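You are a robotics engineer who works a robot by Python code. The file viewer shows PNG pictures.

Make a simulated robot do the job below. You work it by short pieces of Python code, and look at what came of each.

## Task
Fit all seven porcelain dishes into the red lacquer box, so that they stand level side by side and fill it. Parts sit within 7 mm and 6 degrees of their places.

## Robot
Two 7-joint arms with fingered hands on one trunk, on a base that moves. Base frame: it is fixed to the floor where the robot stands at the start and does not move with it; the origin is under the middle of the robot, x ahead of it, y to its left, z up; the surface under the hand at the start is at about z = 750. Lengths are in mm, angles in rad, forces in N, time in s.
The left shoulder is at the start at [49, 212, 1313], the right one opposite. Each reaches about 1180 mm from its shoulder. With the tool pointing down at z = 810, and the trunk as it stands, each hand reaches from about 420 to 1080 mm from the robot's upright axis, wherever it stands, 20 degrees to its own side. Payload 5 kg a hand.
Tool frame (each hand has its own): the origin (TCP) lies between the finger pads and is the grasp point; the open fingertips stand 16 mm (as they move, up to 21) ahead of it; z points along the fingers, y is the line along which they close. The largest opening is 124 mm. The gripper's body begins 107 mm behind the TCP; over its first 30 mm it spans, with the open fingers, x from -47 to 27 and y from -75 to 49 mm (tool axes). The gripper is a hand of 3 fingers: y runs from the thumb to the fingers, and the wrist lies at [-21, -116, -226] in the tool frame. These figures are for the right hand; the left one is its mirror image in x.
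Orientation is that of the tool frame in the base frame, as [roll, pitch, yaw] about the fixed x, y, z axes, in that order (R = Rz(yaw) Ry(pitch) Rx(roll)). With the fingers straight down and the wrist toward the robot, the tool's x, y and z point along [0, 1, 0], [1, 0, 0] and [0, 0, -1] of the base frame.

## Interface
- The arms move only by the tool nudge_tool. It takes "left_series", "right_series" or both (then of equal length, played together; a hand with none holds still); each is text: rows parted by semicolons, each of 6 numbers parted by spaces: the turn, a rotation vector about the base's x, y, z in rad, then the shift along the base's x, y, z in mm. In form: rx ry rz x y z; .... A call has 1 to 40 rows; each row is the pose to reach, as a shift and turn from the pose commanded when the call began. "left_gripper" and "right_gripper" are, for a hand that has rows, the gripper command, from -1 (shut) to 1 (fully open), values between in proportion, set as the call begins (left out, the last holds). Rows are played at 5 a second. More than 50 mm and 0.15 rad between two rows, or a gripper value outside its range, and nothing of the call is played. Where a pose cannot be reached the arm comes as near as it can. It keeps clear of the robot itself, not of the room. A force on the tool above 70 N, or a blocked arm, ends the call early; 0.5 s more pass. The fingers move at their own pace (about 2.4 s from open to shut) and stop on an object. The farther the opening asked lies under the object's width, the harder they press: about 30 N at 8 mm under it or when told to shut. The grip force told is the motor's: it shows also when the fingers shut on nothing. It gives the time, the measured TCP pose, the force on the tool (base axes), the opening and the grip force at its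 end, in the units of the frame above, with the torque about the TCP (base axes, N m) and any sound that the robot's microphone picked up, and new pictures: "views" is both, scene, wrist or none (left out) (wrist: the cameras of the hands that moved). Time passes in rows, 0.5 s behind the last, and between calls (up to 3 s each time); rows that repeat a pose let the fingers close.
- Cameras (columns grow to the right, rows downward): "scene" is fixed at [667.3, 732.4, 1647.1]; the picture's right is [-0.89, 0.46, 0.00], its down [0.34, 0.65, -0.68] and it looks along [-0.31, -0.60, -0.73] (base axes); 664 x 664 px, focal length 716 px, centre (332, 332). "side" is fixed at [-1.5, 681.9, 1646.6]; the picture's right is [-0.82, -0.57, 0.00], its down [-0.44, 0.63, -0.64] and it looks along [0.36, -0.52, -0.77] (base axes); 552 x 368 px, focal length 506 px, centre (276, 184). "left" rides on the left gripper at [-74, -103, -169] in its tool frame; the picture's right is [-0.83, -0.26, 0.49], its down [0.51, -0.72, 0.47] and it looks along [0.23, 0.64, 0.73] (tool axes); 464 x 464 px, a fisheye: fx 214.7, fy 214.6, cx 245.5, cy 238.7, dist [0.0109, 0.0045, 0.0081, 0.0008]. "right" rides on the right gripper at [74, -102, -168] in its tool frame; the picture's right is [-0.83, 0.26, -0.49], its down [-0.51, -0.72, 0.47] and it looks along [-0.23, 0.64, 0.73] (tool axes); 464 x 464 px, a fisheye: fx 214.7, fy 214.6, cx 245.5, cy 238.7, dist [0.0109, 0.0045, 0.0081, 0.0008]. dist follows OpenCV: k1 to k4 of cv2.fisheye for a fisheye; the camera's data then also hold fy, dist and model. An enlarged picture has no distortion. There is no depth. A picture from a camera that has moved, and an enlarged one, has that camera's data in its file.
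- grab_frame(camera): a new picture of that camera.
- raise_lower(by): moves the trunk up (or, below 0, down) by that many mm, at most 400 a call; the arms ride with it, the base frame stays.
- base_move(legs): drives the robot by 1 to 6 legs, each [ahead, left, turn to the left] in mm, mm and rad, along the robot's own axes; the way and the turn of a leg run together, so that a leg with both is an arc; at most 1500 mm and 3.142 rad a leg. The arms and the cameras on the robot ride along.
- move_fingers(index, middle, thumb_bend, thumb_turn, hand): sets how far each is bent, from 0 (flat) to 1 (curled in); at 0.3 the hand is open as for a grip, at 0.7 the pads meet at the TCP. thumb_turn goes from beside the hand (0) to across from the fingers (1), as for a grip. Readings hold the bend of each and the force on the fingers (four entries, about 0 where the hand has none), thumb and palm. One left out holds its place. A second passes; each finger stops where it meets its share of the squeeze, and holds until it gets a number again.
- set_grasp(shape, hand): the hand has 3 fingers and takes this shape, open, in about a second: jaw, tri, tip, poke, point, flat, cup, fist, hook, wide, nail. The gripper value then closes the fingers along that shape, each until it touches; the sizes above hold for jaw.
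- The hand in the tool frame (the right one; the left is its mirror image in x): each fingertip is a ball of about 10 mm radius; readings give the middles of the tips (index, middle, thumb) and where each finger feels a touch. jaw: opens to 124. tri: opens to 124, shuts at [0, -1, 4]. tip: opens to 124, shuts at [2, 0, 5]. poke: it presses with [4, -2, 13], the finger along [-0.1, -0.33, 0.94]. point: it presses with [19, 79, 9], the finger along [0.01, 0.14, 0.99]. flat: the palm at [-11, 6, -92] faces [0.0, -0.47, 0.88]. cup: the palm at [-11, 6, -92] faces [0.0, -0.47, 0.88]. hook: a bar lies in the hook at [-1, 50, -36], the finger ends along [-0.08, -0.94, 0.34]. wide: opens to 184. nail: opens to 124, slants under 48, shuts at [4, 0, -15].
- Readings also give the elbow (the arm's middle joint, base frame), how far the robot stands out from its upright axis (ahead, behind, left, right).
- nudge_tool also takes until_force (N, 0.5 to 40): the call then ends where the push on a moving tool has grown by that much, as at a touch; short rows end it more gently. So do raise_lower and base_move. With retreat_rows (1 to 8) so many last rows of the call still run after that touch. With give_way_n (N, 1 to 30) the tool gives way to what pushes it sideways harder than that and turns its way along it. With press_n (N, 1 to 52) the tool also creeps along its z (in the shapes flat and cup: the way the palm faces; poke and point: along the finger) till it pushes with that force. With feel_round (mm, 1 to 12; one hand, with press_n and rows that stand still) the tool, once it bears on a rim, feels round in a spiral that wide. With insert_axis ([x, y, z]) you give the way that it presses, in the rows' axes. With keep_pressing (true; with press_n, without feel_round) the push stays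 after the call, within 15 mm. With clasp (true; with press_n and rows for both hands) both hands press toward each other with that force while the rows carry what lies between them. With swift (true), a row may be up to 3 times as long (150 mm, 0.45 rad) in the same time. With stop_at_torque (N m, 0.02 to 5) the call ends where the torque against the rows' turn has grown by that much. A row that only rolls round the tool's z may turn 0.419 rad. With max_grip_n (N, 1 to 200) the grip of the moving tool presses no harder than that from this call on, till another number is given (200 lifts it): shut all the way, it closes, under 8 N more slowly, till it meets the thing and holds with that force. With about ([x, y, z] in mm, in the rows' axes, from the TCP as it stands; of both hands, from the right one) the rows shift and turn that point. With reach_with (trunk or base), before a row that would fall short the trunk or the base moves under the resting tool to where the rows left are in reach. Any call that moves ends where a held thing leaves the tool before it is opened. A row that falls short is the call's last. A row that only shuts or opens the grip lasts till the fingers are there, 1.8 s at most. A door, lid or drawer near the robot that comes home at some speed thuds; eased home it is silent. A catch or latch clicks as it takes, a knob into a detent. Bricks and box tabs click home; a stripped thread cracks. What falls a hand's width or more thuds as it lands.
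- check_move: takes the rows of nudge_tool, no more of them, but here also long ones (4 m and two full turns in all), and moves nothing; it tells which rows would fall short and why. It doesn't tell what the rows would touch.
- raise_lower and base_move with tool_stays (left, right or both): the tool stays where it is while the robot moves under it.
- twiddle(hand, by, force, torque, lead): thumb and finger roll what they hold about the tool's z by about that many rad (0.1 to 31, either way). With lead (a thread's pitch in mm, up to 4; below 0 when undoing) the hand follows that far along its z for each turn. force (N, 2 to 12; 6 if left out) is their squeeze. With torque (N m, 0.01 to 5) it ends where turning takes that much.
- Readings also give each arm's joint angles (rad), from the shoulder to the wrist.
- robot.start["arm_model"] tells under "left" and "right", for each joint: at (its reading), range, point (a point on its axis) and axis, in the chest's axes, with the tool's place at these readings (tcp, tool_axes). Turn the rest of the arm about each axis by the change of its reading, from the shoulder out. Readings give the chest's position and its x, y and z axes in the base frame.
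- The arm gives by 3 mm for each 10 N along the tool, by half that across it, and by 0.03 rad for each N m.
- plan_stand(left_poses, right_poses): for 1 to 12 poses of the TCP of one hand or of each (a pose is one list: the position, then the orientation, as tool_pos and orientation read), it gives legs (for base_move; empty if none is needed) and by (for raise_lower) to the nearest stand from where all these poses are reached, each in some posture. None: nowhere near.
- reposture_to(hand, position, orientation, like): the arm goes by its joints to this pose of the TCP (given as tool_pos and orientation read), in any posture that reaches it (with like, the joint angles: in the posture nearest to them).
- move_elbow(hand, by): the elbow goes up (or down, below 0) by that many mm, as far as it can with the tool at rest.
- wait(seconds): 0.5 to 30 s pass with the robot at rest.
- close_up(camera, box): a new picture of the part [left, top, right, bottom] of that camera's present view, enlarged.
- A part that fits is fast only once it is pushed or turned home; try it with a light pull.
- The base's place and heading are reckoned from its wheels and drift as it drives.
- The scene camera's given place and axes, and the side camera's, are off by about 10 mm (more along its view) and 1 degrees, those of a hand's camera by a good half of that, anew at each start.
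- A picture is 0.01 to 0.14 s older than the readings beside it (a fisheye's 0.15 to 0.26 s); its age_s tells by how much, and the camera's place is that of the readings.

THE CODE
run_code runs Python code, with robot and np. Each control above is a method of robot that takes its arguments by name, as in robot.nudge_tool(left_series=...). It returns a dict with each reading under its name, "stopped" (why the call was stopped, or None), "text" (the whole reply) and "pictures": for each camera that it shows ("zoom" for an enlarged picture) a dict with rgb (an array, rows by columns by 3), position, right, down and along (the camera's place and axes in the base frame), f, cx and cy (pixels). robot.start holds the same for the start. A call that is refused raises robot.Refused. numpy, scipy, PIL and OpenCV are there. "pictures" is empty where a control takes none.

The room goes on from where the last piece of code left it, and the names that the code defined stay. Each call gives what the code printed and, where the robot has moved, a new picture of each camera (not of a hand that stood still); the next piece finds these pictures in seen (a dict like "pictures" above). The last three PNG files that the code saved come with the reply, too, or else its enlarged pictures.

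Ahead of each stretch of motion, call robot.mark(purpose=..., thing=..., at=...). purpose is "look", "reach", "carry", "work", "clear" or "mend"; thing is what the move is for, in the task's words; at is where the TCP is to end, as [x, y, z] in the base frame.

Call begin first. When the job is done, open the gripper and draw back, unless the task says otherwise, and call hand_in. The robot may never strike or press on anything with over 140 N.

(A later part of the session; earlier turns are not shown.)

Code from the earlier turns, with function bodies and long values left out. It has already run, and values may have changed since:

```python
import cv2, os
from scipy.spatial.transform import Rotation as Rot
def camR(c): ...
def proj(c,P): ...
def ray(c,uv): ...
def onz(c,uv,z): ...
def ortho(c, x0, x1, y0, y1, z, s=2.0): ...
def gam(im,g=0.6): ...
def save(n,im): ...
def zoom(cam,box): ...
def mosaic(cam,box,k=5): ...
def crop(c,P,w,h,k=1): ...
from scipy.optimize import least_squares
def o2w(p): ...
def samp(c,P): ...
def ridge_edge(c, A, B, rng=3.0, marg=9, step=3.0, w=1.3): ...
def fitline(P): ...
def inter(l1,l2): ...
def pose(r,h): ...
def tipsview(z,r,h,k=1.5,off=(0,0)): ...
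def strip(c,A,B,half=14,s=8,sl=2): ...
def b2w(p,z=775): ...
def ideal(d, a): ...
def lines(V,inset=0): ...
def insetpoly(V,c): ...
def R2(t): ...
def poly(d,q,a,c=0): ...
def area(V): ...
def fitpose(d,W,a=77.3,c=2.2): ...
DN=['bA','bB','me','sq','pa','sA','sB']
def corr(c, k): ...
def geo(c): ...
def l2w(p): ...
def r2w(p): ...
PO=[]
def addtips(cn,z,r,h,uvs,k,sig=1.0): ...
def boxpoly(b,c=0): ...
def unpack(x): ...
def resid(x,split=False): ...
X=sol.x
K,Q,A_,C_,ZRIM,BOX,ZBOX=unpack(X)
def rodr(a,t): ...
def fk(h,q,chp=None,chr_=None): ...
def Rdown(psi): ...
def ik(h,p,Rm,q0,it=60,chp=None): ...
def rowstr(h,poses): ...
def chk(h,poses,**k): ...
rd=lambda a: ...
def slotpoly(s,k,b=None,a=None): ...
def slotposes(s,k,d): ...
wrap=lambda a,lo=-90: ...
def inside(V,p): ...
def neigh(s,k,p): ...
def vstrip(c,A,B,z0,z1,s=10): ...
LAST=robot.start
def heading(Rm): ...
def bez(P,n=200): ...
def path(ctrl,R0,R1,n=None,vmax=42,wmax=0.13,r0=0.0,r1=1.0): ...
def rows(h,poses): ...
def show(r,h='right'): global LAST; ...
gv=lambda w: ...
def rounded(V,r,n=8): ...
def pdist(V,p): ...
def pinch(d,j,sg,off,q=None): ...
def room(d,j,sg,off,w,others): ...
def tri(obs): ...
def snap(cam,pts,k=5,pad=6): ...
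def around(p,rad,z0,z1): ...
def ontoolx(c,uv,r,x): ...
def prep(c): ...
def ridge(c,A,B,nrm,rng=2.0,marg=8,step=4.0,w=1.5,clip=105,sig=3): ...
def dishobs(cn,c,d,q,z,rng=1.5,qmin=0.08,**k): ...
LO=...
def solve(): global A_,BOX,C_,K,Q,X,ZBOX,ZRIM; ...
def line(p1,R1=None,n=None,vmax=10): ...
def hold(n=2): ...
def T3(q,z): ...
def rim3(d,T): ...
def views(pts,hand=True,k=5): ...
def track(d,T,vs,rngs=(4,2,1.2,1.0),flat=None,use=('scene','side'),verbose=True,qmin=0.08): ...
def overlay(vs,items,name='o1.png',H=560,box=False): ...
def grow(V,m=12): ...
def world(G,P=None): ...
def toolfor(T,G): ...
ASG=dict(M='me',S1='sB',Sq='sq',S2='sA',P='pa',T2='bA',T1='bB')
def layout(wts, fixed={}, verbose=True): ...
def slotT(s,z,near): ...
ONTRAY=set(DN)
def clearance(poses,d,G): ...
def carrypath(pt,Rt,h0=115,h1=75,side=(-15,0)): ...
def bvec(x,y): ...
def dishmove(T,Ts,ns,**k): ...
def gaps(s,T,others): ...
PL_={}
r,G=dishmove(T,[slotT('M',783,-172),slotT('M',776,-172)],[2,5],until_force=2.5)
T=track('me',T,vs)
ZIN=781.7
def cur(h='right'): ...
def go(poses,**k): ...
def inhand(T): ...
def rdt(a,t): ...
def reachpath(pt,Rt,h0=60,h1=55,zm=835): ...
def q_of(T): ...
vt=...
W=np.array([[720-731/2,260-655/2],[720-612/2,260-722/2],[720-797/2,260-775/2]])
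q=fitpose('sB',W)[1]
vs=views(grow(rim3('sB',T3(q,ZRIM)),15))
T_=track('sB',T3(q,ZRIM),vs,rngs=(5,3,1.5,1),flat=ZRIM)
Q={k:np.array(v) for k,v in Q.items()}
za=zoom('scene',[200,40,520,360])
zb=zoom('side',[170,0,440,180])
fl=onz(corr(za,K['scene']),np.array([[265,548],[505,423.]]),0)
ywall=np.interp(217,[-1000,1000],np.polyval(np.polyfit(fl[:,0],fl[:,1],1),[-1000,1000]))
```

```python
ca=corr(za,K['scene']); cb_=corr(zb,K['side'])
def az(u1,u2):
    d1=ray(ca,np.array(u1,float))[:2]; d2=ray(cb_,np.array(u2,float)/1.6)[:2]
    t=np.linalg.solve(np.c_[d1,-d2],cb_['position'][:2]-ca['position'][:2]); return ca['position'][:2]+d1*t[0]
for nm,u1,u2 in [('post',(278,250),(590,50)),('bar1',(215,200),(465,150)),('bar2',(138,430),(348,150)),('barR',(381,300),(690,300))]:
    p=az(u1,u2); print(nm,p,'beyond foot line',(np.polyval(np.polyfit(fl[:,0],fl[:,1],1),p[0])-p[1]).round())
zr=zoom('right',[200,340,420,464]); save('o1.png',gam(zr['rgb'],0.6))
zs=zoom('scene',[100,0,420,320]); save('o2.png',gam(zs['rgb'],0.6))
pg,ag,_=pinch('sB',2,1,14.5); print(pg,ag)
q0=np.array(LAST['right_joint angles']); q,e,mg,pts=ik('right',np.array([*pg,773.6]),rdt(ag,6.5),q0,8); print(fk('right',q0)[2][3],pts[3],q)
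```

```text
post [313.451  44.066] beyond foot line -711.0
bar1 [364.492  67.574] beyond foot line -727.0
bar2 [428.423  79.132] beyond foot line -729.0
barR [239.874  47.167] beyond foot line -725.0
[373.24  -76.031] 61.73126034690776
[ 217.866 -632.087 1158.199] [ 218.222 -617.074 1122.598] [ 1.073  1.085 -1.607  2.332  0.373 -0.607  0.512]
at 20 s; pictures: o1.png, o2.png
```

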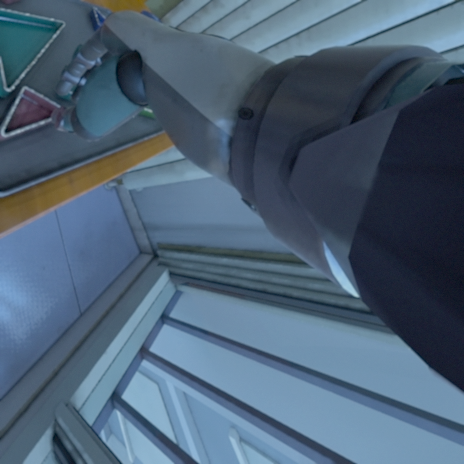

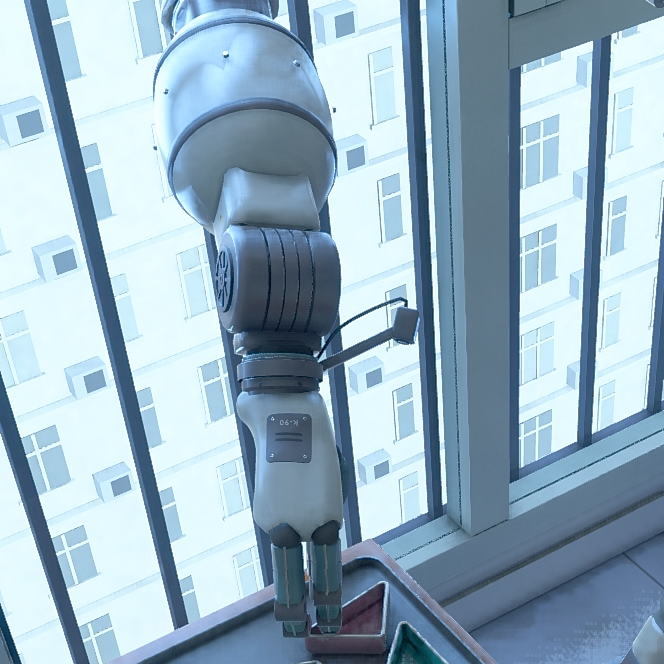

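```python
def pick(d,j,sg,off,tau,z=773.6,grip=15):
    pg,ag,_=pinch(d,j,sg,off); p0,R0=cur(); pt=np.array([*pg,z]); up=np.array([*pg,794.0])
    dxy=np.linalg.norm(p0[:2]-pg)
    PR=path([p0,up],R0,rdt(ag,tau),n=1 if dxy<4 else 4)+path([up,pt],rdt(ag,tau),rdt(ag,tau),n=3)
    r=go(PR,until_force=3)
    if r['stopped'] and cur()[0][2]>z+2.5: return False
    r=go(hold(2),right_gripper=-1,max_grip_n=grip); print(r.get('right_touch'),r['right_elbow']); return True
robot.mark(purpose='reach',thing='small red triangular dish',at=[*map(float,pinch('sB',2,1,14.5)[0]),773.6])
ok=pick('sB',2,1,14.5,6.5)
T=T3(Q['sB'],ZRIM); vs=views(grow(rim3('sB',T),15)); T=track('sB',T,vs); overlay(vs,[(rim3('sB',T),(255,0,0))],H=400); G=inhand(T); print(G)
```

```text
reading-est [-2.5  2.5  0.1] [-0.07 -0.03  0.39]
t 23.2 stop stopped in row 7 (right hand): the force on the tool changed by as much as was asked; the commanded pose now lies on the row's line, as far along as the tool got p [370.7 -73.5 775.8] head 62.13 tilt [3.06 5.66] F [0.7, 0.0, 0.6] M [-0.01, 0.03, 0.02] w 16.0 gf 0.1 ff [0.0, 0.1, 0.1, 0.0, 0.8, 0.0] tips [[8.3, 17.2, 4.9], [-14.9, 18.5, 4.8], [-0.1, -19.3, 2.7]]
   reading-est [-0.7 -0.1  0. ] [-0.05 -0.02  0.27]
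t 24.6 stop None p [371.8 -75.4 775.8] head 62.13 tilt [3.06 5.66] F [-0.5, -0.3, 1.2] M [-0.02, 0.03, -0.01] w 0.4 gf 15.5 ff [9.1, 4.3, 0.0, 0.0, 14.3, 0.1] tips [[8.1, 8.6, 5.0], [-15.7, 8.6, 3.7], [0.3, -9.9, 3.5]]
[[8.9, 1.1, 4.2], [-16.9, 1.3, 4.3], [0.7, -3.8, 4.9]] [217.9, -617.9, 1120.0]
sB p [366.13 -97.99 775.38] yaw -117.81 up(deg) [-0.34 -1.16] | sc0:14/+0.07 sc1:6/+0.14 sc2:3/+0.03 si0:13/-0.04 si1:9/-0.03
(array([ -5.124, -22.926,  -2.222]), array([[-0.006, -1.   , -0.005],
       [-0.996,  0.006,  0.092],
       [-0.092,  0.005, -0.996]]))
at 25 s; pictures: scene, right, side, o1.png
```

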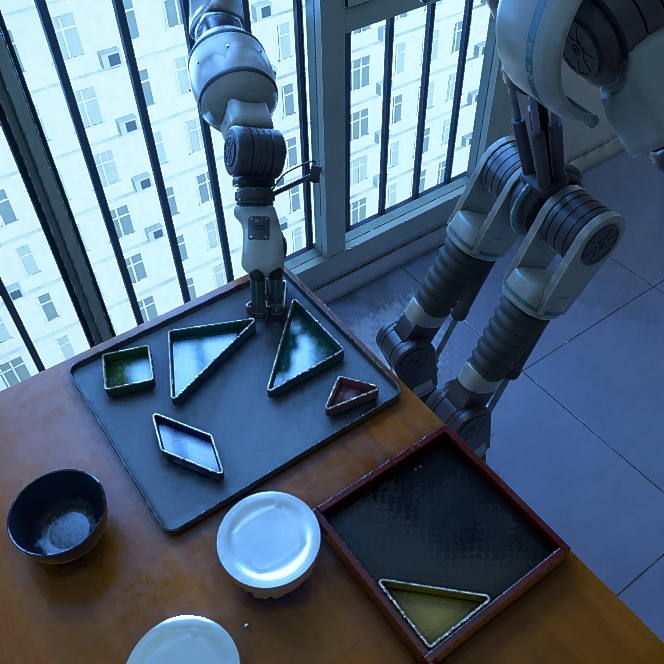

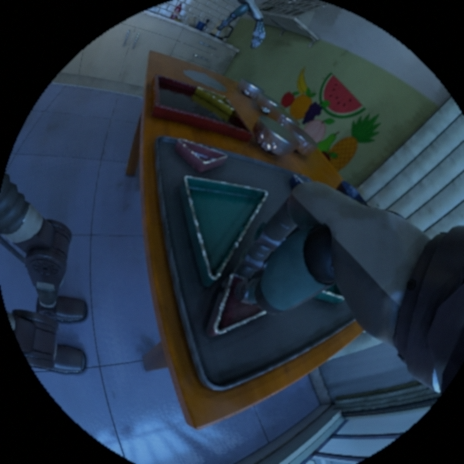

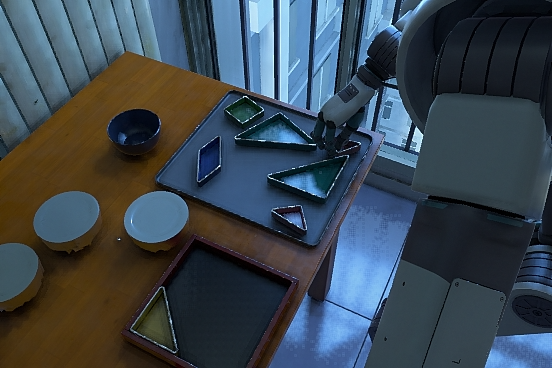

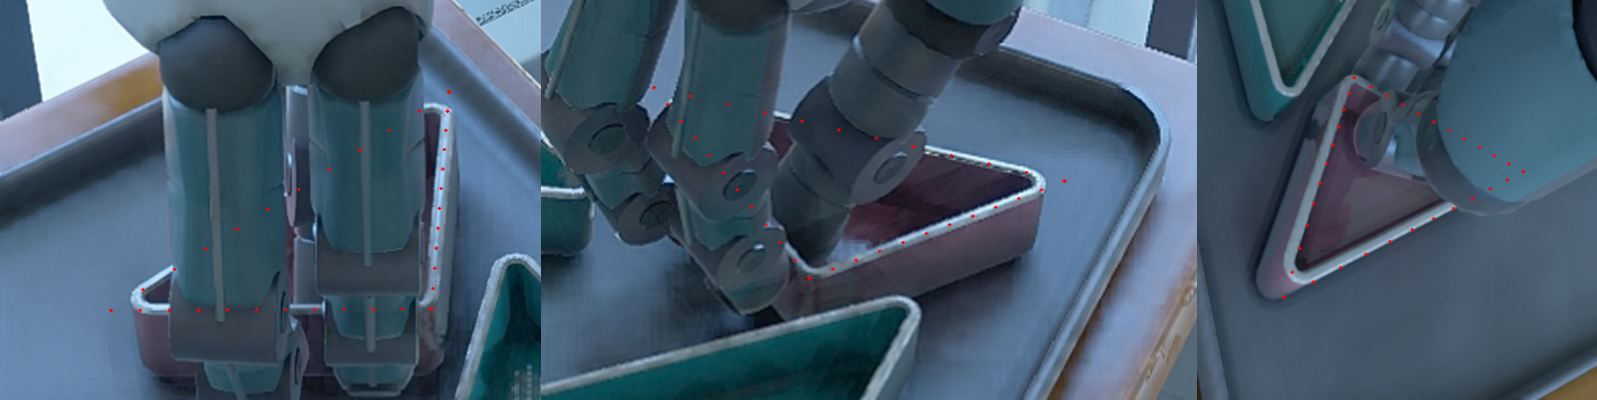

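```python
def yawof(T): return np.degrees(np.arctan2(T[1][1,0],T[1][0,0]))
def carry(s,G,dyaw,dz=30,off=(0,0),name='dish',side=(-15,0),h0=115):
    d=ASG[s]; T=world(G); Tt=slotT(s,ZIN+dz,yawof(T)+dyaw); Tt=(Tt[0]+bvec(*off),Tt[1]); pt,Rt=toolfor(Tt,G)
    PR=carrypath(pt,Rt,h0=h0,side=side); cl=clearance(PR,d,G); print(len(PR),cl,pt,heading(Rt),Tt[0],yawof(Tt))
    c=robot.check_move(right_series=rows('right',PR))['text']; assert c.startswith('every'),c
    assert min(cl.values())>8
    robot.mark(purpose='carry',thing=name,at=[float(pt[0]),float(pt[1]),float(pt[2]-dz)])
    r=go(PR); ONTRAY.discard(d); print('elbow',r['right_elbow'])
def look(s,G,rngs=(6,3,1.5,1),hand=True,H=480):
    d=ASG[s]; T=world(G); V=grow(rim3(d,T),20); V2=V.copy(); V2[:,2]=ZIN-5
    vs=views(np.vstack([V,V2]),hand=hand); print('pred',T[0]); T=track(d,T,vs,rngs=rngs)
    overlay(vs,[(rim3(d,T),(255,0,0))]+[(rim3(ASG[k],v),(0,255,0)) for k,v in PL_.items() if k!=s],H=H); print('gaps',gaps(s,T,PL_)); return T,vs
G=inhand((T[0],T3(q_of(T),0)[1]))
carry('S1',G,80,name='small red triangular dish',side=(-25,0))
T,vs=look('S1',G)
```

```text
18 {'plate': 16, 'tray': 27} [425.604 370.664 812.08 ] 143.07837274753416 [447.094 360.926 811.7  ] -36.58107439164274
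   reading-est [ 1.3 -0.8  1.6] [-0.21  0.33 -0.16]
t 28.6 stop None p [426.9 369.9 813.7] head 142.88 tilt [-5.48  3.71] F [-0.1, 0.4, -1.2] M [0.03, 0.0, -0.01] w 1.0 gf 15.4 ff [9.2, 4.4, 0.1, 0.0, 13.5, 0.0] tips [[7.8, 8.0, 3.6], [-15.5, 9.2, 3.4], [0.3, -9.9, 3.5]]
elbow [470.3, -124.3, 1098.3]
pred [447.474 360.678 812.16 ]
sB p [448.18 356.9  813.96] yaw -35.37 up(deg) [2.61 0.96] | sc1:22/+0.00 sc2:10/-0.06 si1:5/+0.01 si2:5/-0.00
gaps {'right': 4.5, 'far': -0.4}
at 29 s; pictures: scene, right, side, o1.png
```

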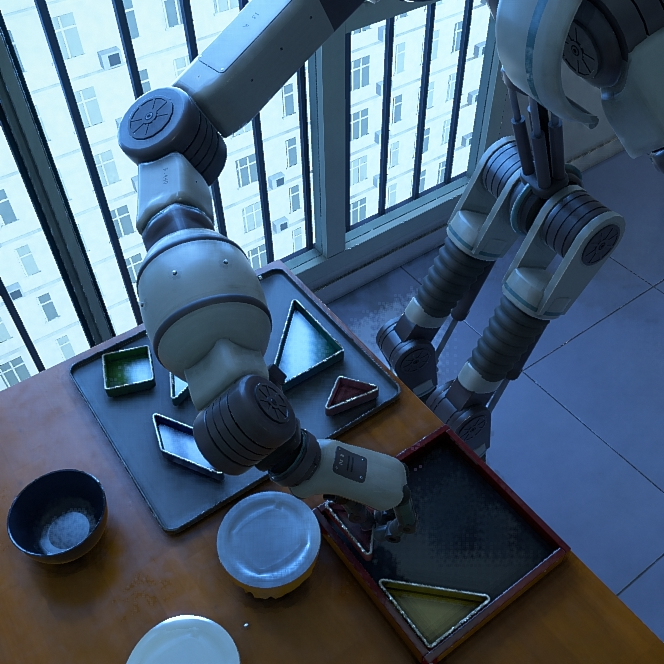

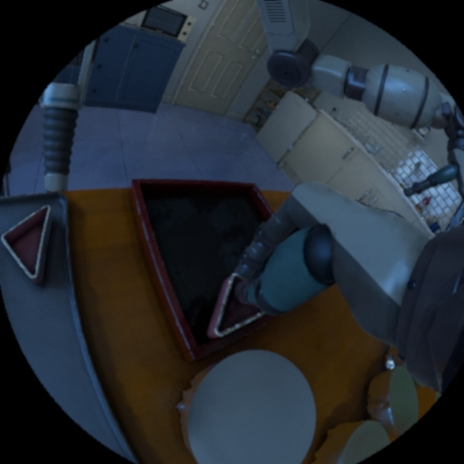

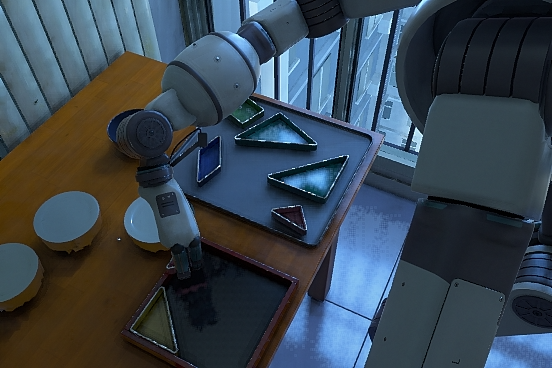

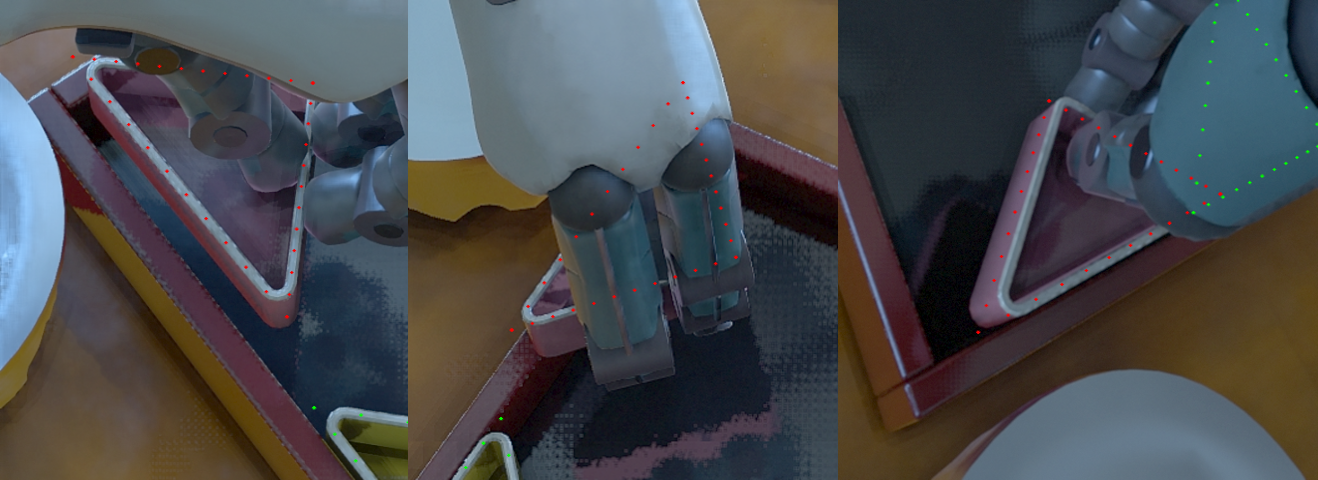

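```python
gl=robot.grab_frame(camera='left')['pictures']['left']; cl=corr(gl,K['left'])
uv=proj(cl,np.array([[*v,ZBOX] for v in boxpoly(BOX,-10)])); print(uv)
zl=zoom('left',[370,160,464,290]); print(geo(zl)); 
overlay([('left',zl)],[(rim3('sB',T),(255,0,0)),(rim3('me',PL_['M']),(0,255,0)),(np.c_[boxpoly(BOX),[ZBOX]*4],(0,255,255))],H=900)
save('o2.png',cv2.resize(gam(gl['rgb']),None,fx=2,fy=2))
```

```text
[[532.394 199.097]
 [431.79  149.78 ]
 [382.725 223.221]
 [493.361 302.338]]
{'position': array([ 305.5,  711.4, 1144.8]), 'right': array([-0.405, -0.769, -0.495]), 'down': array([-0.62 ,  0.629, -0.469]), 'along': array([ 0.672,  0.117, -0.731]), 'f': 468.8, 'cx': -305.9, 'cy': 283.4, 'age_s': 0.172}
at 29 s; pictures: o1.png, o2.png
```

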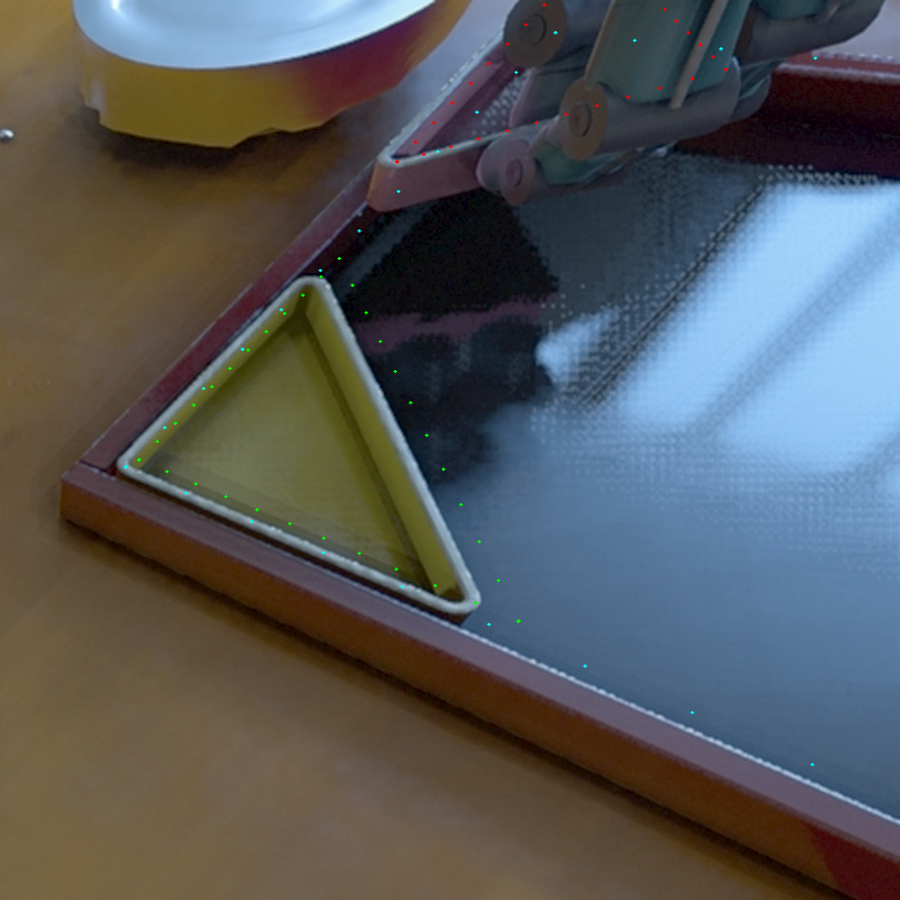

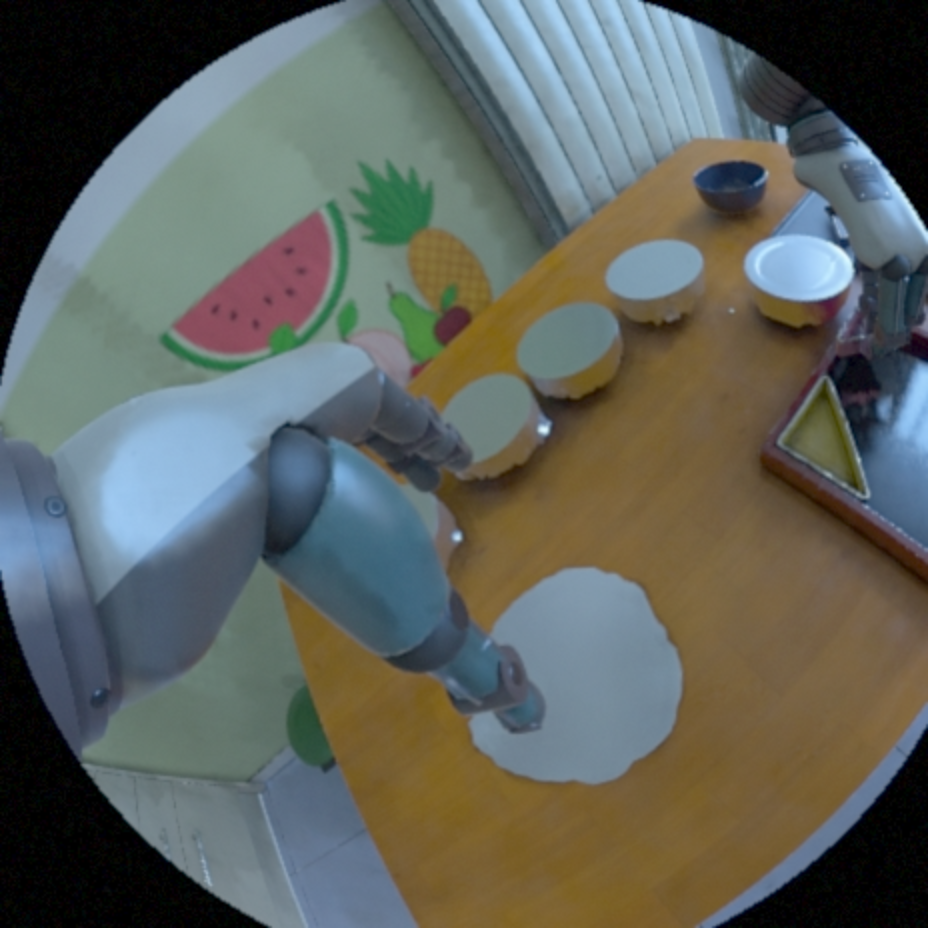

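```python
Q0sB=X[24+3*DN.index('sB'):27+3*DN.index('sB')].copy()
Qini={d:X[24+3*i:27+3*i].copy() for i,d in enumerate(DN)}
def nuis(c,v):
    # v: world rotvec, world shift, about the TCP
    o=dict(c); Rn=Rot.from_rotvec(v[:3]).as_matrix(); Rc=camR(c); piv=c['position']+Rc.T@np.array([-17.,44,200])
    o['right'],o['down'],o['along']=Rc@Rn.T; o['position']=piv+Rn@(c['position']-piv)+v[3:]; return o
RO=[o for o in LO if o[0]=='right']; keyf=lambda c:tuple(np.round(c['position']).astype(int))
vk=list(dict.fromkeys(keyf(o[1]) for o in RO)); RP=[o for o in PO if o[0]=='right']
def rres(x):
    k=x[:6]; r=[k/np.array([.007,.007,.007,4,4,7])]
    for i in range(len(vk)): r.append(x[6+6*i:12+6*i]/np.array([.0035]*3+[1.0]*3))
    for cn,c,uv,d,j,s in RO:
        i=vk.index(keyf(c)); N,o=lines(poly(d,Qini[d],A_,C_)); r.append((onz(nuis(corr(c,k),x[6+6*i:12+6*i]),uv,ZRIM)[:,:2]@N[j]-o[j])/s)
    for cn,c,uv,P,s in RP:
        c2=corr(c,k); r.append((proj(c2,P)-uv)/c['f']*np.linalg.norm(P-c2['position'])/1.0)
    return np.concatenate(r)
s_=least_squares(rres,np.zeros(6+6*len(vk)),loss='soft_l1',x_scale='jac'); print(s_.cost,len(s_.fun),s_.x.reshape(-1,6),np.sqrt(np.diag(np.linalg.inv(s_.jac.T@s_.jac)))[:6])
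K={k:np.array(v) for k,v in K.items()}; K['right']=s_.x[:6].copy()
def track2(d,T,vs,statics=[],rngs=(5,3,1.5,1.0),qmin=0.08,tiltprior=None):
    p,Rm=T; p=p.copy(); nv=np.zeros(6)
    def edgeres(dd,pn,Rn,j,o3,dr):
        N,o=lines(insetpoly(ideal(dd,A_),C_)); ol=Rn.T@(o3-pn); dl=dr@Rn; P=ol+dl*(-ol[2]/dl[:,2])[:,None]; return P[:,:2]@N[j]-o[j]
    for rng in rngs:
        ob=[]
        for cn,c in vs:
            c0=corr(c,K[cn]); cc=nuis(c0,nv) if cn=='right' else c0
            for dd,TT in [(d,None)]+(statics if cn=='right' else []):
                V=rim3(dd,(p,Rm) if TT is None else TT)
                for j in range(len(V)):
                    P,s=ridge(cc,V[j],V[(j+1)%len(V)],Rm[:,2],rng=rng,clip=90 if cn=='right' else 105,marg=7,step=3); P=P[s>qmin]
                    if len(P)>=4: ob.append((cn,j,geo(c0),proj(cc,P),dd,TT))
        def f(x,split=False):
            Rn=Rot.from_rotvec(x[3:6]/50).as_matrix()@Rm; pn=p+x[:3]; out=[]; v=x[6:]*np.array([.005]*3+[1.5]*3)
            for cn,j,c0,uv,dd,TT in ob:
                cc=nuis(c0,v) if cn=='right' else c0
                out.append(edgeres(dd,*((pn,Rn) if TT is None else TT),j,cc['position'],ray(cc,uv)))
            if split: return out
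            return np.concatenate(out+[x[:6]*0.02]+[x[6:]*0.1]*20)
        s=least_squares(f,np.concatenate([np.zeros(6),nv/np.array([.005]*3+[1.5]*3)]),loss='cauchy',f_scale=max(0.2,rng/5))
        res=f(s.x,True); Rm=Rot.from_rotvec(s.x[3:6]/50).as_matrix()@Rm; p=p+s.x[:3]; nv=s.x[6:]*np.array([.005]*3+[1.5]*3)
    global NV; NV=nv
    print(d,'p',p.round(2),'yaw %.2f'%yawof((p,Rm)),'up(deg)',np.degrees(Rm[:2,2]).round(2),'nv',nv,'|',' '.join('%s%s%d:%d/%+.2f'%(o_[0][:2],'' if o_[5] is None else o_[4],o_[1],(np.abs(r_)<0.4).sum(),np.median(r_)) for o_,r_ in zip(ob,res)))
    return p,Rm
def vsn(vs): return [(cn,corr(nuis(corr(c,K[cn]),NV),np.zeros(6)) if cn=='right' else corr(c,K[cn])) for cn,c in vs]
K['id']=np.zeros(6)
Tn=track2('sB',world(G),vs); overlay([('id',c) for _,c in vsn(vs)],[(rim3('sB',Tn),(255,0,0))]); print(gaps('S1',Tn,PL_),inhand(Tn))
```

```text
26.95294165419268 124 [[ -0.005   0.009  -0.006   2.847  -0.236 -12.124]
 [  0.001  -0.     -0.      0.075  -0.238   0.191]
 [  0.002   0.001   0.     -0.089  -0.606   2.063]] [0.003 0.003 0.003 1.005 1.001 1.317]
sB p [448.24 357.22 814.79] yaw -35.43 up(deg) [4.72 1.69] nv [ 0.     0.     0.001  1.265 -3.057 -0.894] | sc1:27/-0.01 sc2:11/+0.08 si1:6/-0.02 si2:4/-0.05 ri0:19/+0.01 ri1:17/+0.01
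{'right': 4.9, 'far': -0.5} (array([ -2.814, -25.303,  -5.139]), array([[-0.027, -0.997, -0.072],
       [-0.998,  0.022,  0.066],
       [-0.064,  0.073, -0.995]]))
at 29 s; pictures: o1.png
```

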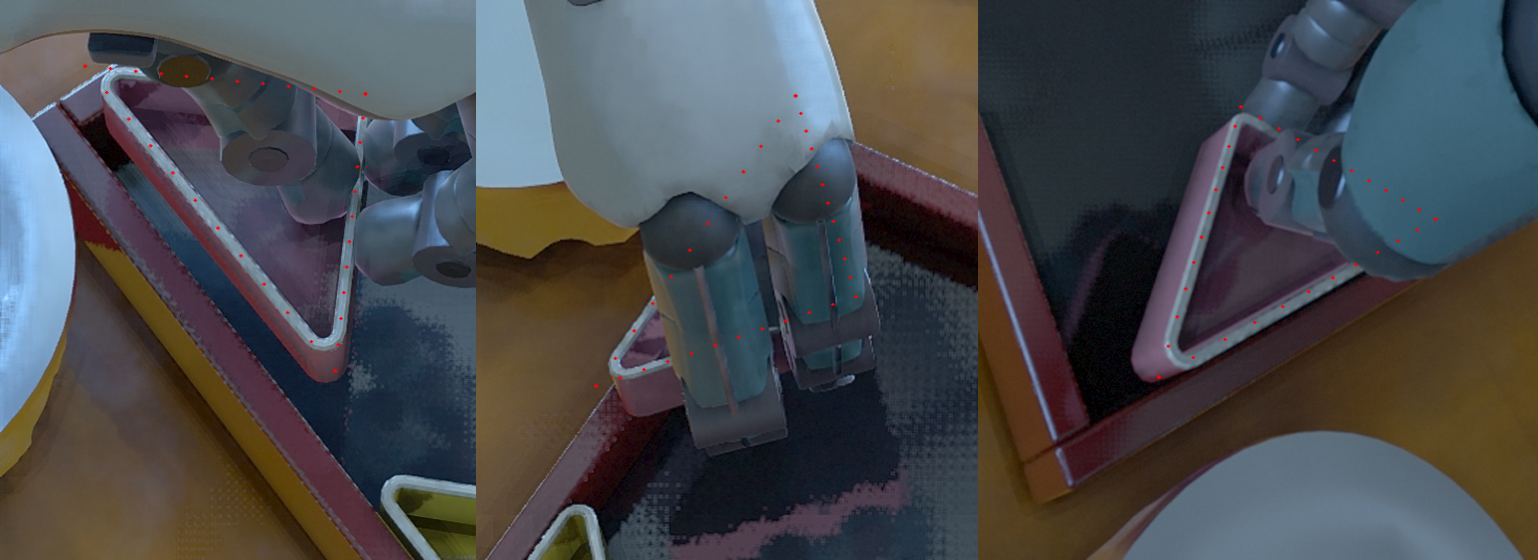

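```python
def blend(Ta,Tb,u): return Ta[0]+(Tb[0]-Ta[0])*u, Rot.from_rotvec(Rot.from_matrix(Tb[1]@Ta[1].T).as_rotvec()*u).as_matrix()@Ta[1]
T=blend(T,Tn,0.65)
def tgt(s,T,z,off=(0,0)): Tt=slotT(s,z,yawof(T)); return Tt[0]+bvec(*off),Tt[1]
r,G=dishmove(T,[tgt('S1',T,ZIN+24,(-3,1)),tgt('S1',T,ZIN+4,(-3,1)),tgt('S1',T,ZIN-3,(-2.5,1))],[2,4,4],until_force=3)
T=world(G); vs=views(grow(rim3('sB',T),22)); print(T[0]); T=track2('sB',T,vs); overlay([('id',c) for _,c in vsn(vs)],[(rim3('sB',T),(255,0,0))]); Tf=track('sB',T,vs,rngs=(2,1),flat=ZIN); print(gaps('S1',T,PL_),gaps('S1',Tf,PL_),tgt('S1',T,ZIN)[0])
```

```text
reading-est [-1.1 -0.7 -0.1] [ 0.1  -0.13  0.27]
t 31.1 stop stopped in row 10 (right hand): the force on the tool changed by as much as was asked; the commanded pose now lies on the row's line, as far along as the tool got p [421.2 374.7 781. ] head 142.38 tilt [-1.07  5.39] F [0.2, -0.3, 0.5] M [-0.04, 0.04, 0.0] w 1.0 gf 14.7 ff [9.8, 4.4, 0.0, 0.1, 14.2, 0.1] tips [[7.8, 8.0, 3.6], [-15.0, 10.0, 4.8], [0.3, -9.9, 3.5]]
[443.76  361.321 784.226]
sB p [443.65 362.33 782.15] yaw -36.37 up(deg) [0.65 0.21] nv [ 0.     0.001 -0.001 -0.1   -2.933 -0.849] | sc0:8/+0.13 sc1:28/+0.01 sc2:5/+0.13 si1:10/-0.00 si2:5/+0.06 ri0:19/+0.02 ri1:7/+0.03
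sB p [443.62 362.14 781.7 ] yaw -36.52 up(deg) [-0. -0.] | sc0:5/+0.11 sc1:21/+0.06 sc2:9/+0.06 si1:8/-0.08 si2:5/+0.01
{'far': 4.0} {'far': 4.2} [447.094 360.926 781.7  ]
at 31 s; pictures: scene, right, side, o1.png
```

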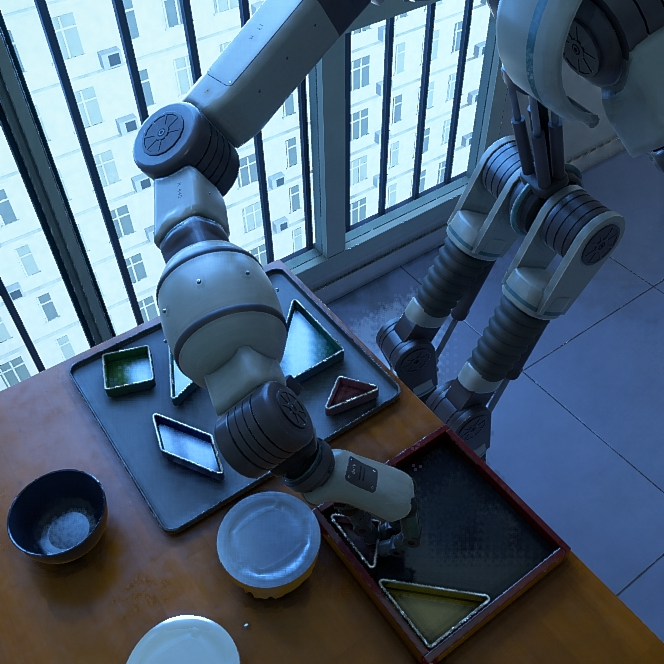

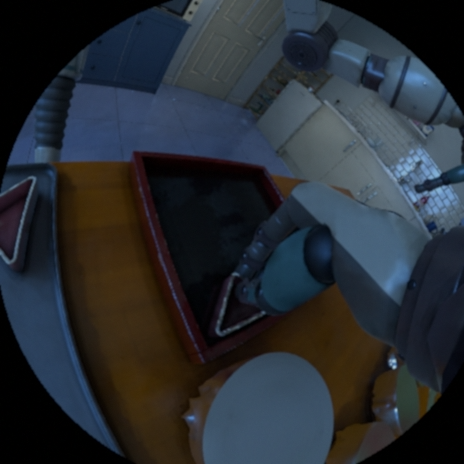

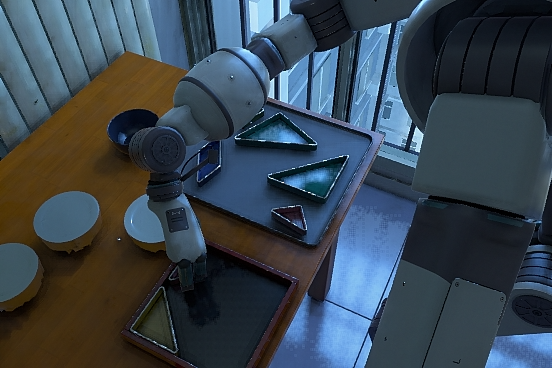

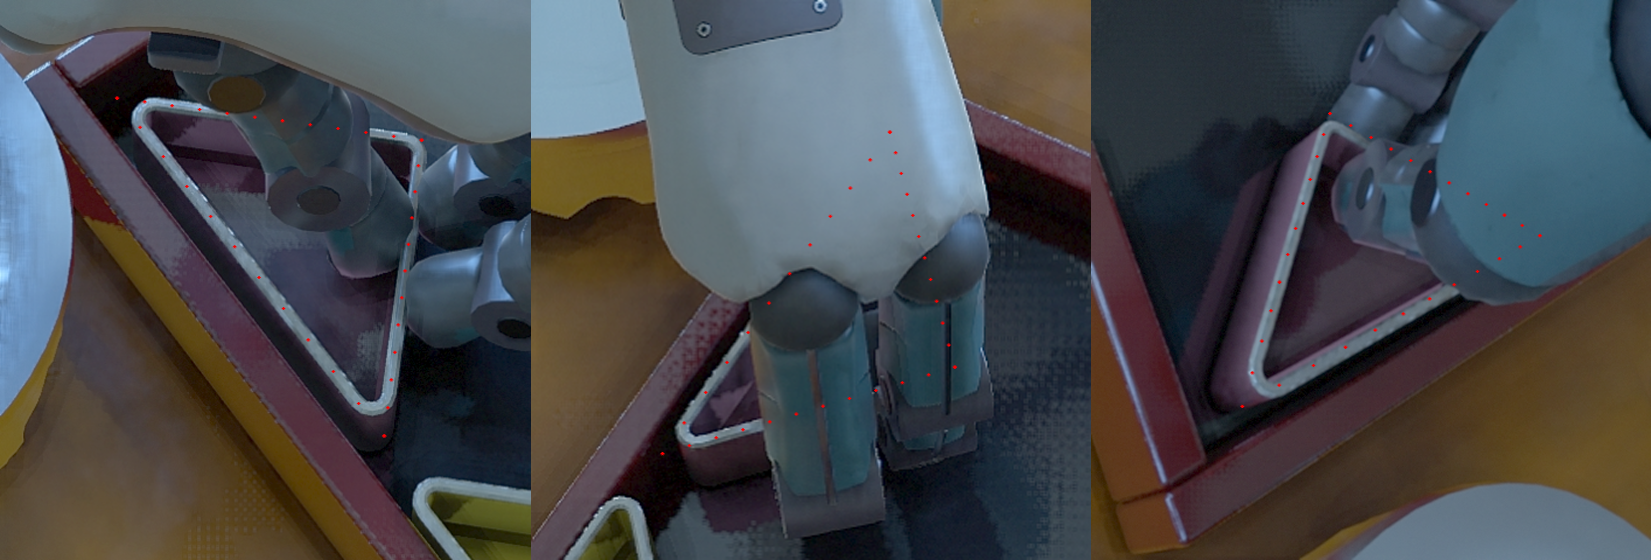

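```python
Tf=blend(T,Tf,0.6); Tf=T3(q_of(Tf),ZIN)
r,G=dishmove(Tf,[tgt('S1',Tf,ZIN+0.1)],[2],until_force=4)
T=world(G); vs=views(grow(rim3('sB',T),22),hand=False); Tf=track('sB',T,vs,rngs=(2,1),flat=ZIN); print(gaps('S1',Tf,PL_),tgt('S1',T,ZIN)[0])
def release(s,name,w=16):
    p,Rm=cur(); robot.mark(purpose='clear',thing=name,at=[float(p[0]),float(p[1]),float(p[2]+30)])
    return go([(p,Rm),(p+[0,0,1.2],Rm)],right_gripper=gv(w))
def reach(d,j,sg,off,tau,name,z=799):
    pg,ag,_=pinch(d,j,sg,off); PR=reachpath(np.array([*pg,z]),rdt(ag,tau))
    c=robot.check_move(right_series=rows('right',PR))['text']; assert c.startswith('every'),c
    robot.mark(purpose='reach',thing=name,at=[*map(float,pg),773.6]); r=go(PR); print('elbow',r['right_elbow'],r['stands out'],[p.round().tolist() for p,_ in PR[::3]])
def survey():
    vb=views([[*v,ZIN] for v in boxpoly(BOX,-12)],hand=False)
    for s in PL_:
        old=PL_[s]; PL_[s]=track(ASG[s],old,vb,rngs=(1.4,1,0.8),flat=ZIN); print('    shift',(PL_[s][0]-old[0]).round(1),'off target',(PL_[s][0]-tgt(s,old,ZIN)[0]).round(1))
    for s in PL_: print(s,gaps(s,PL_[s],PL_))
    return vb
def recheck(d):
    T=T3(Q[d],ZRIM); vs=views(grow(rim3(d,T),40)); T=track(d,T,vs,flat=ZRIM); print('moved',(q_of(T)-Q[d]).round(2)); overlay(vs,[(rim3(d,T),(255,0,0))],H=400); return T
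if np.linalg.norm(Tf[0][:2]-tgt('S1',T,ZIN)[0][:2])<0.7:
    PL_['S1']=Tf; release('S1','small red triangular dish'); reach('sq',1,-1,-2,8.5,'green square dish'); vb=survey(); Tq=recheck('sq')
```

```text
reading-est [0.  0.7 0.3] [ 0.23 -0.07  0.14]
t 31.9 stop None p [425.5 374.6 781.5] head 142.22 tilt [-1.07  5.55] F [0.2, -0.6, 0.5] M [-0.02, 0.02, -0.02] w 0.8 gf 14.9 ff [8.9, 4.2, 0.0, 0.0, 12.8, 0.1] tips [[8.8, 7.6, 4.1], [-15.5, 9.0, 3.8], [0.3, -9.9, 3.5]]
sB p [447.2  360.98 782.88] yaw -36.57 up(deg) [-0. -0.] | sc0:2/+0.44 sc1:21/+0.01 sc2:7/+0.18 si1:8/-0.03 si2:4/+0.02
{'far': 0.8} [447.094 360.926 781.7  ]
   reading-est [ 0.8 -0.  -0.3] [ 0.12 -0.1   0.1 ]
t 33.8 stop None p [426.3 374.1 782.2] head 142.22 tilt [-1.03  5.52] F [-0.2, 0.0, 2.4] M [-0.06, -0.06, -0.01] w 17.1 gf 0.1 ff [0.1, 0.1, 0.0, 0.0, 1.6, 0.0] tips [[8.9, 17.0, 5.1], [-15.4, 17.4, 5.0], [0.1, -21.8, 4.5]]
   reading-est [ 0.2 -2.1  0.4] [ 0.31  0.29 -0.12]
t 37.9 stop None p [621.8 -99.4 799.4] head 78.28 tilt [1.43 8.6 ] F [0.1, 0.3, 0.7] M [-0.01, -0.02, -0.01] w 15.3 gf 0.1 ff [0.0, 0.0, 0.0, 0.0, 0.0, 0.0] tips [[8.9, 17.0, 5.1], [-15.4, 17.4, 5.0], [0.3, -18.8, 3.9]]
elbow [323.7, -561.4, 1126.7] [683.0, 260.0, 864.0, 645.0] [[426.0, 374.0, 794.0], [444.0, 324.0, 834.0], [484.0, 222.0, 843.0], [532.0, 106.0, 842.0], [578.0, -2.0, 835.0], [613.0, -80.0, 819.0]]
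me p [410.47 484.2  781.7 ] yaw -171.61 up(deg) [ 0. -0.] | sc0:22/+0.01 sc1:33/+0.08 sc2:21/+0.01 si0:22/+0.12 si1:32/+0.02 si2:21/+0.05
    shift [ 0.  0. -0.] off target [ 0.2 -0.2 -0. ]
sB p [447.76 360.94 781.7 ] yaw -37.11 up(deg) [ 0. -0.] | sc0:14/+0.00 sc1:22/-0.07 sc2:14/+0.08 si0:14/-0.03 si1:20/+0.07 si2:14/-0.07
    shift [ 0.6 -0.  -1.2] off target [ 0.7  0.  -0. ]
M {'far': 0.9, 'left': 1.2}
S1 {'far': -0.1}
sq p [630.79 -61.99 774.82] yaw -101.62 up(deg) [-0. -0.] | sc0:15/+0.05 sc1:6/+0.02 sc2:15/-0.05 sc3:15/+0.09 si0:15/-0.05 si1:8/+0.19 si2:12/+0.06 si3:15/+0.01
moved [-0.04  0.06 -0.  ]
at 38 s; pictures: scene, right, side, o1.png
```

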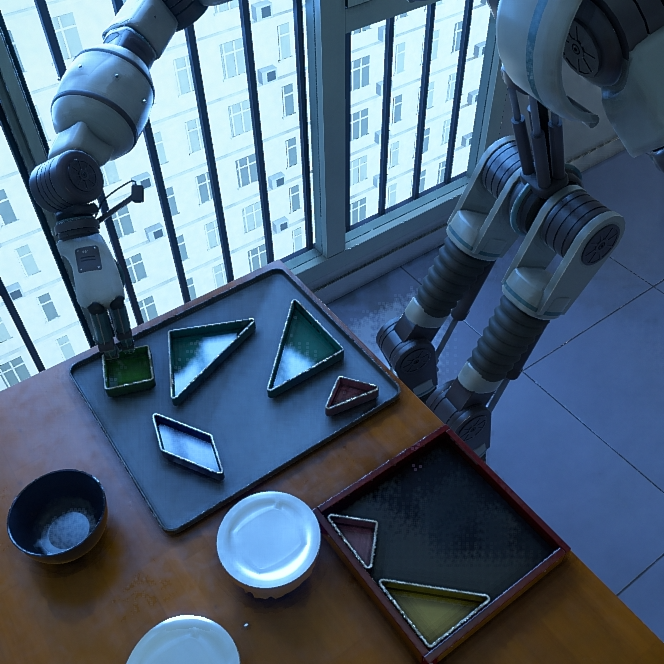

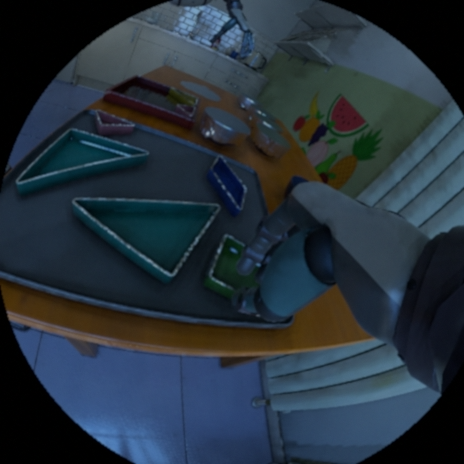

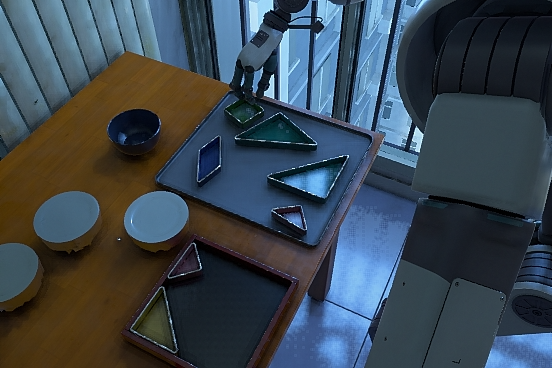

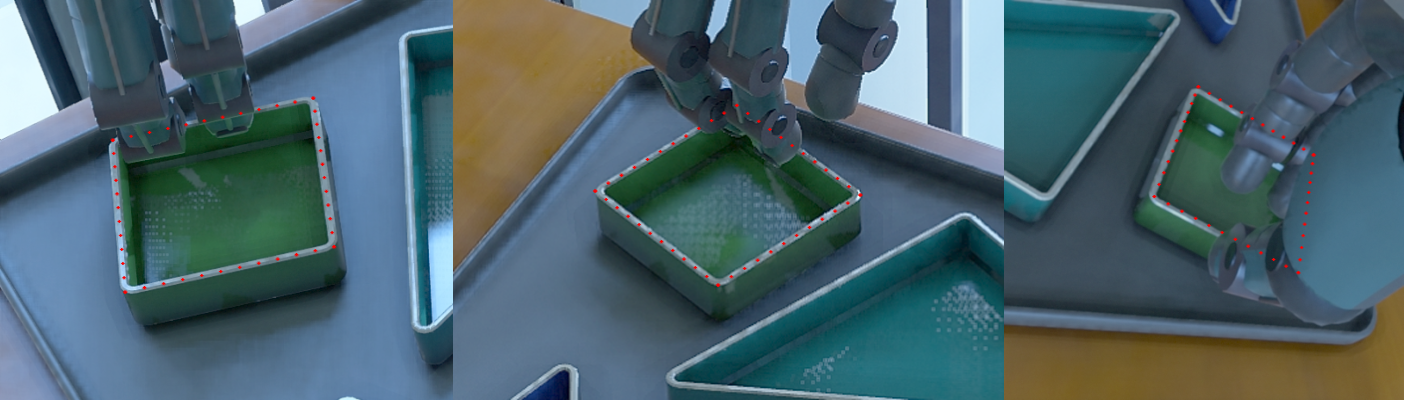

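```python
ok=pick('sq',1,-1,-2,8.5,z=774.0)
T=T3(Q['sq'],ZRIM); vs=views(grow(rim3('sq',T),15),hand=False); T=track('sq',T,vs); G=inhand(T); print(G)
if ok and LAST['right_gripper_force']>8 and np.linalg.norm(T[0][:2]-Q['sq'][:2])<5:
    carry('Sq',G,-25,off=(-2.5,0),name='green square dish',side=(-70,0))
    T,vs=look('Sq',G); Tn=track2('sq',T,vs,statics=[(ASG[s],v) for s,v in PL_.items()])
```

```text
reading-est [ 0.2  0.  -0.1] [ 0.31  0.29 -0.12]
t 39.8 stop stopped in row 4 (right hand): the force on the tool changed by as much as was asked; the commanded pose now lies on the row's line, as far along as the tool got p [621.8 -97.3 774.7] head 78.28 tilt [1.43 8.6 ] F [-0.1, -0.2, 1.0] M [0.03, -0.02, 0.02] w 15.3 gf 0.1 ff [0.0, 0.0, 0.0, 0.1, 0.4, 0.1] tips [[8.9, 17.0, 5.1], [-15.4, 17.4, 5.0], [0.3, -18.8, 3.9]]
   reading-est [ 0.2 -0.3 -0.3] [ 0.21  0.2  -0.09]
t 41.1 stop None p [621.9 -97.6 774.4] head 78.28 tilt [1.43 8.6 ] F [0.6, 0.1, -0.2] M [-0.04, -0.02, 0.02] w 0.0 gf 14.7 ff [7.6, 4.8, 0.0, 0.1, 12.6, 0.0] tips [[7.7, 9.1, 5.2], [-15.8, 9.1, 4.7], [-0.9, -9.0, 4.0]]
[[9.5, 1.8, 4.5], [-16.8, 0.7, 4.6], [0.5, -0.6, 5.6]] [322.9, -552.4, 1117.9]
sq p [632.68 -60.87 774.73] yaw -103.55 up(deg) [ 0.27 -0.15] | sc0:15/-0.04 sc1:4/-0.12 sc2:14/-0.25 sc3:15/+0.08 si0:15/-0.04 si1:3/+0.06 si2:11/+0.04 si3:15/-0.10
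(array([-3.492, 37.48 ,  5.659]), array([[ 0.034, -0.999, -0.003],
       [-0.988, -0.034,  0.147],
       [-0.147, -0.002, -0.989]]))
21 {'plate': 23, 'tray': 22} [376.758 380.01  811.758] 55.41650442473786 [401.162 409.223 811.7  ] -126.58107439164276
   reading-est [ 0.   1.8 -2.1] [-0.14 -0.16 -0.03]
t 45.8 stop None p [376.8 381.8 809.7] head 55.42 tilt [5.12 6.71] F [-1.0, -0.1, -0.5] M [-0.05, 0.01, -0.02] w 0.0 gf 14.6 ff [9.4, 5.9, 0.1, 0.0, 15.1, 0.0] tips [[8.8, 9.8, 4.9], [-15.8, 9.1, 4.7], [0.0, -8.3, 3.9]]
elbow [343.8, -188.1, 936.7]
pred [401.18  409.756 811.082]
sq p [400.37 409.64 811.6 ] yaw -125.79 up(deg) [1.95 0.31] | sc0:15/-0.00 sc1:4/+0.02 sc2:10/+0.17 sc3:15/-0.06 si0:15/+0.05 si1:10/-0.18 si2:5/-0.14 si3:15/+0.06
gaps {'far': 5.6, 'M': 2.6, 'S1': 3.6}
sq p [400.36 409.74 811.81] yaw -125.87 up(deg) [2.08 0.19] nv [ 0.002 -0.007 -0.003 -0.026 -0.677  1.397] | sc0:20/+0.10 sc1:5/+0.10 sc2:13/+0.08 sc3:20/-0.06 si0:20/-0.05 si1:11/-0.20 si2:6/-0.18 si3:20/+0.10 ri0:19/+0.01 ri1:8/+0.07 ri3:6/-0.13 rime0:29/+0.03 rime1:23/+0.01 rime2:14/+0.00 risB0:4/-0.20 risB1:10/+0.06
at 46 s; pictures: scene, right, side, o1.png
```

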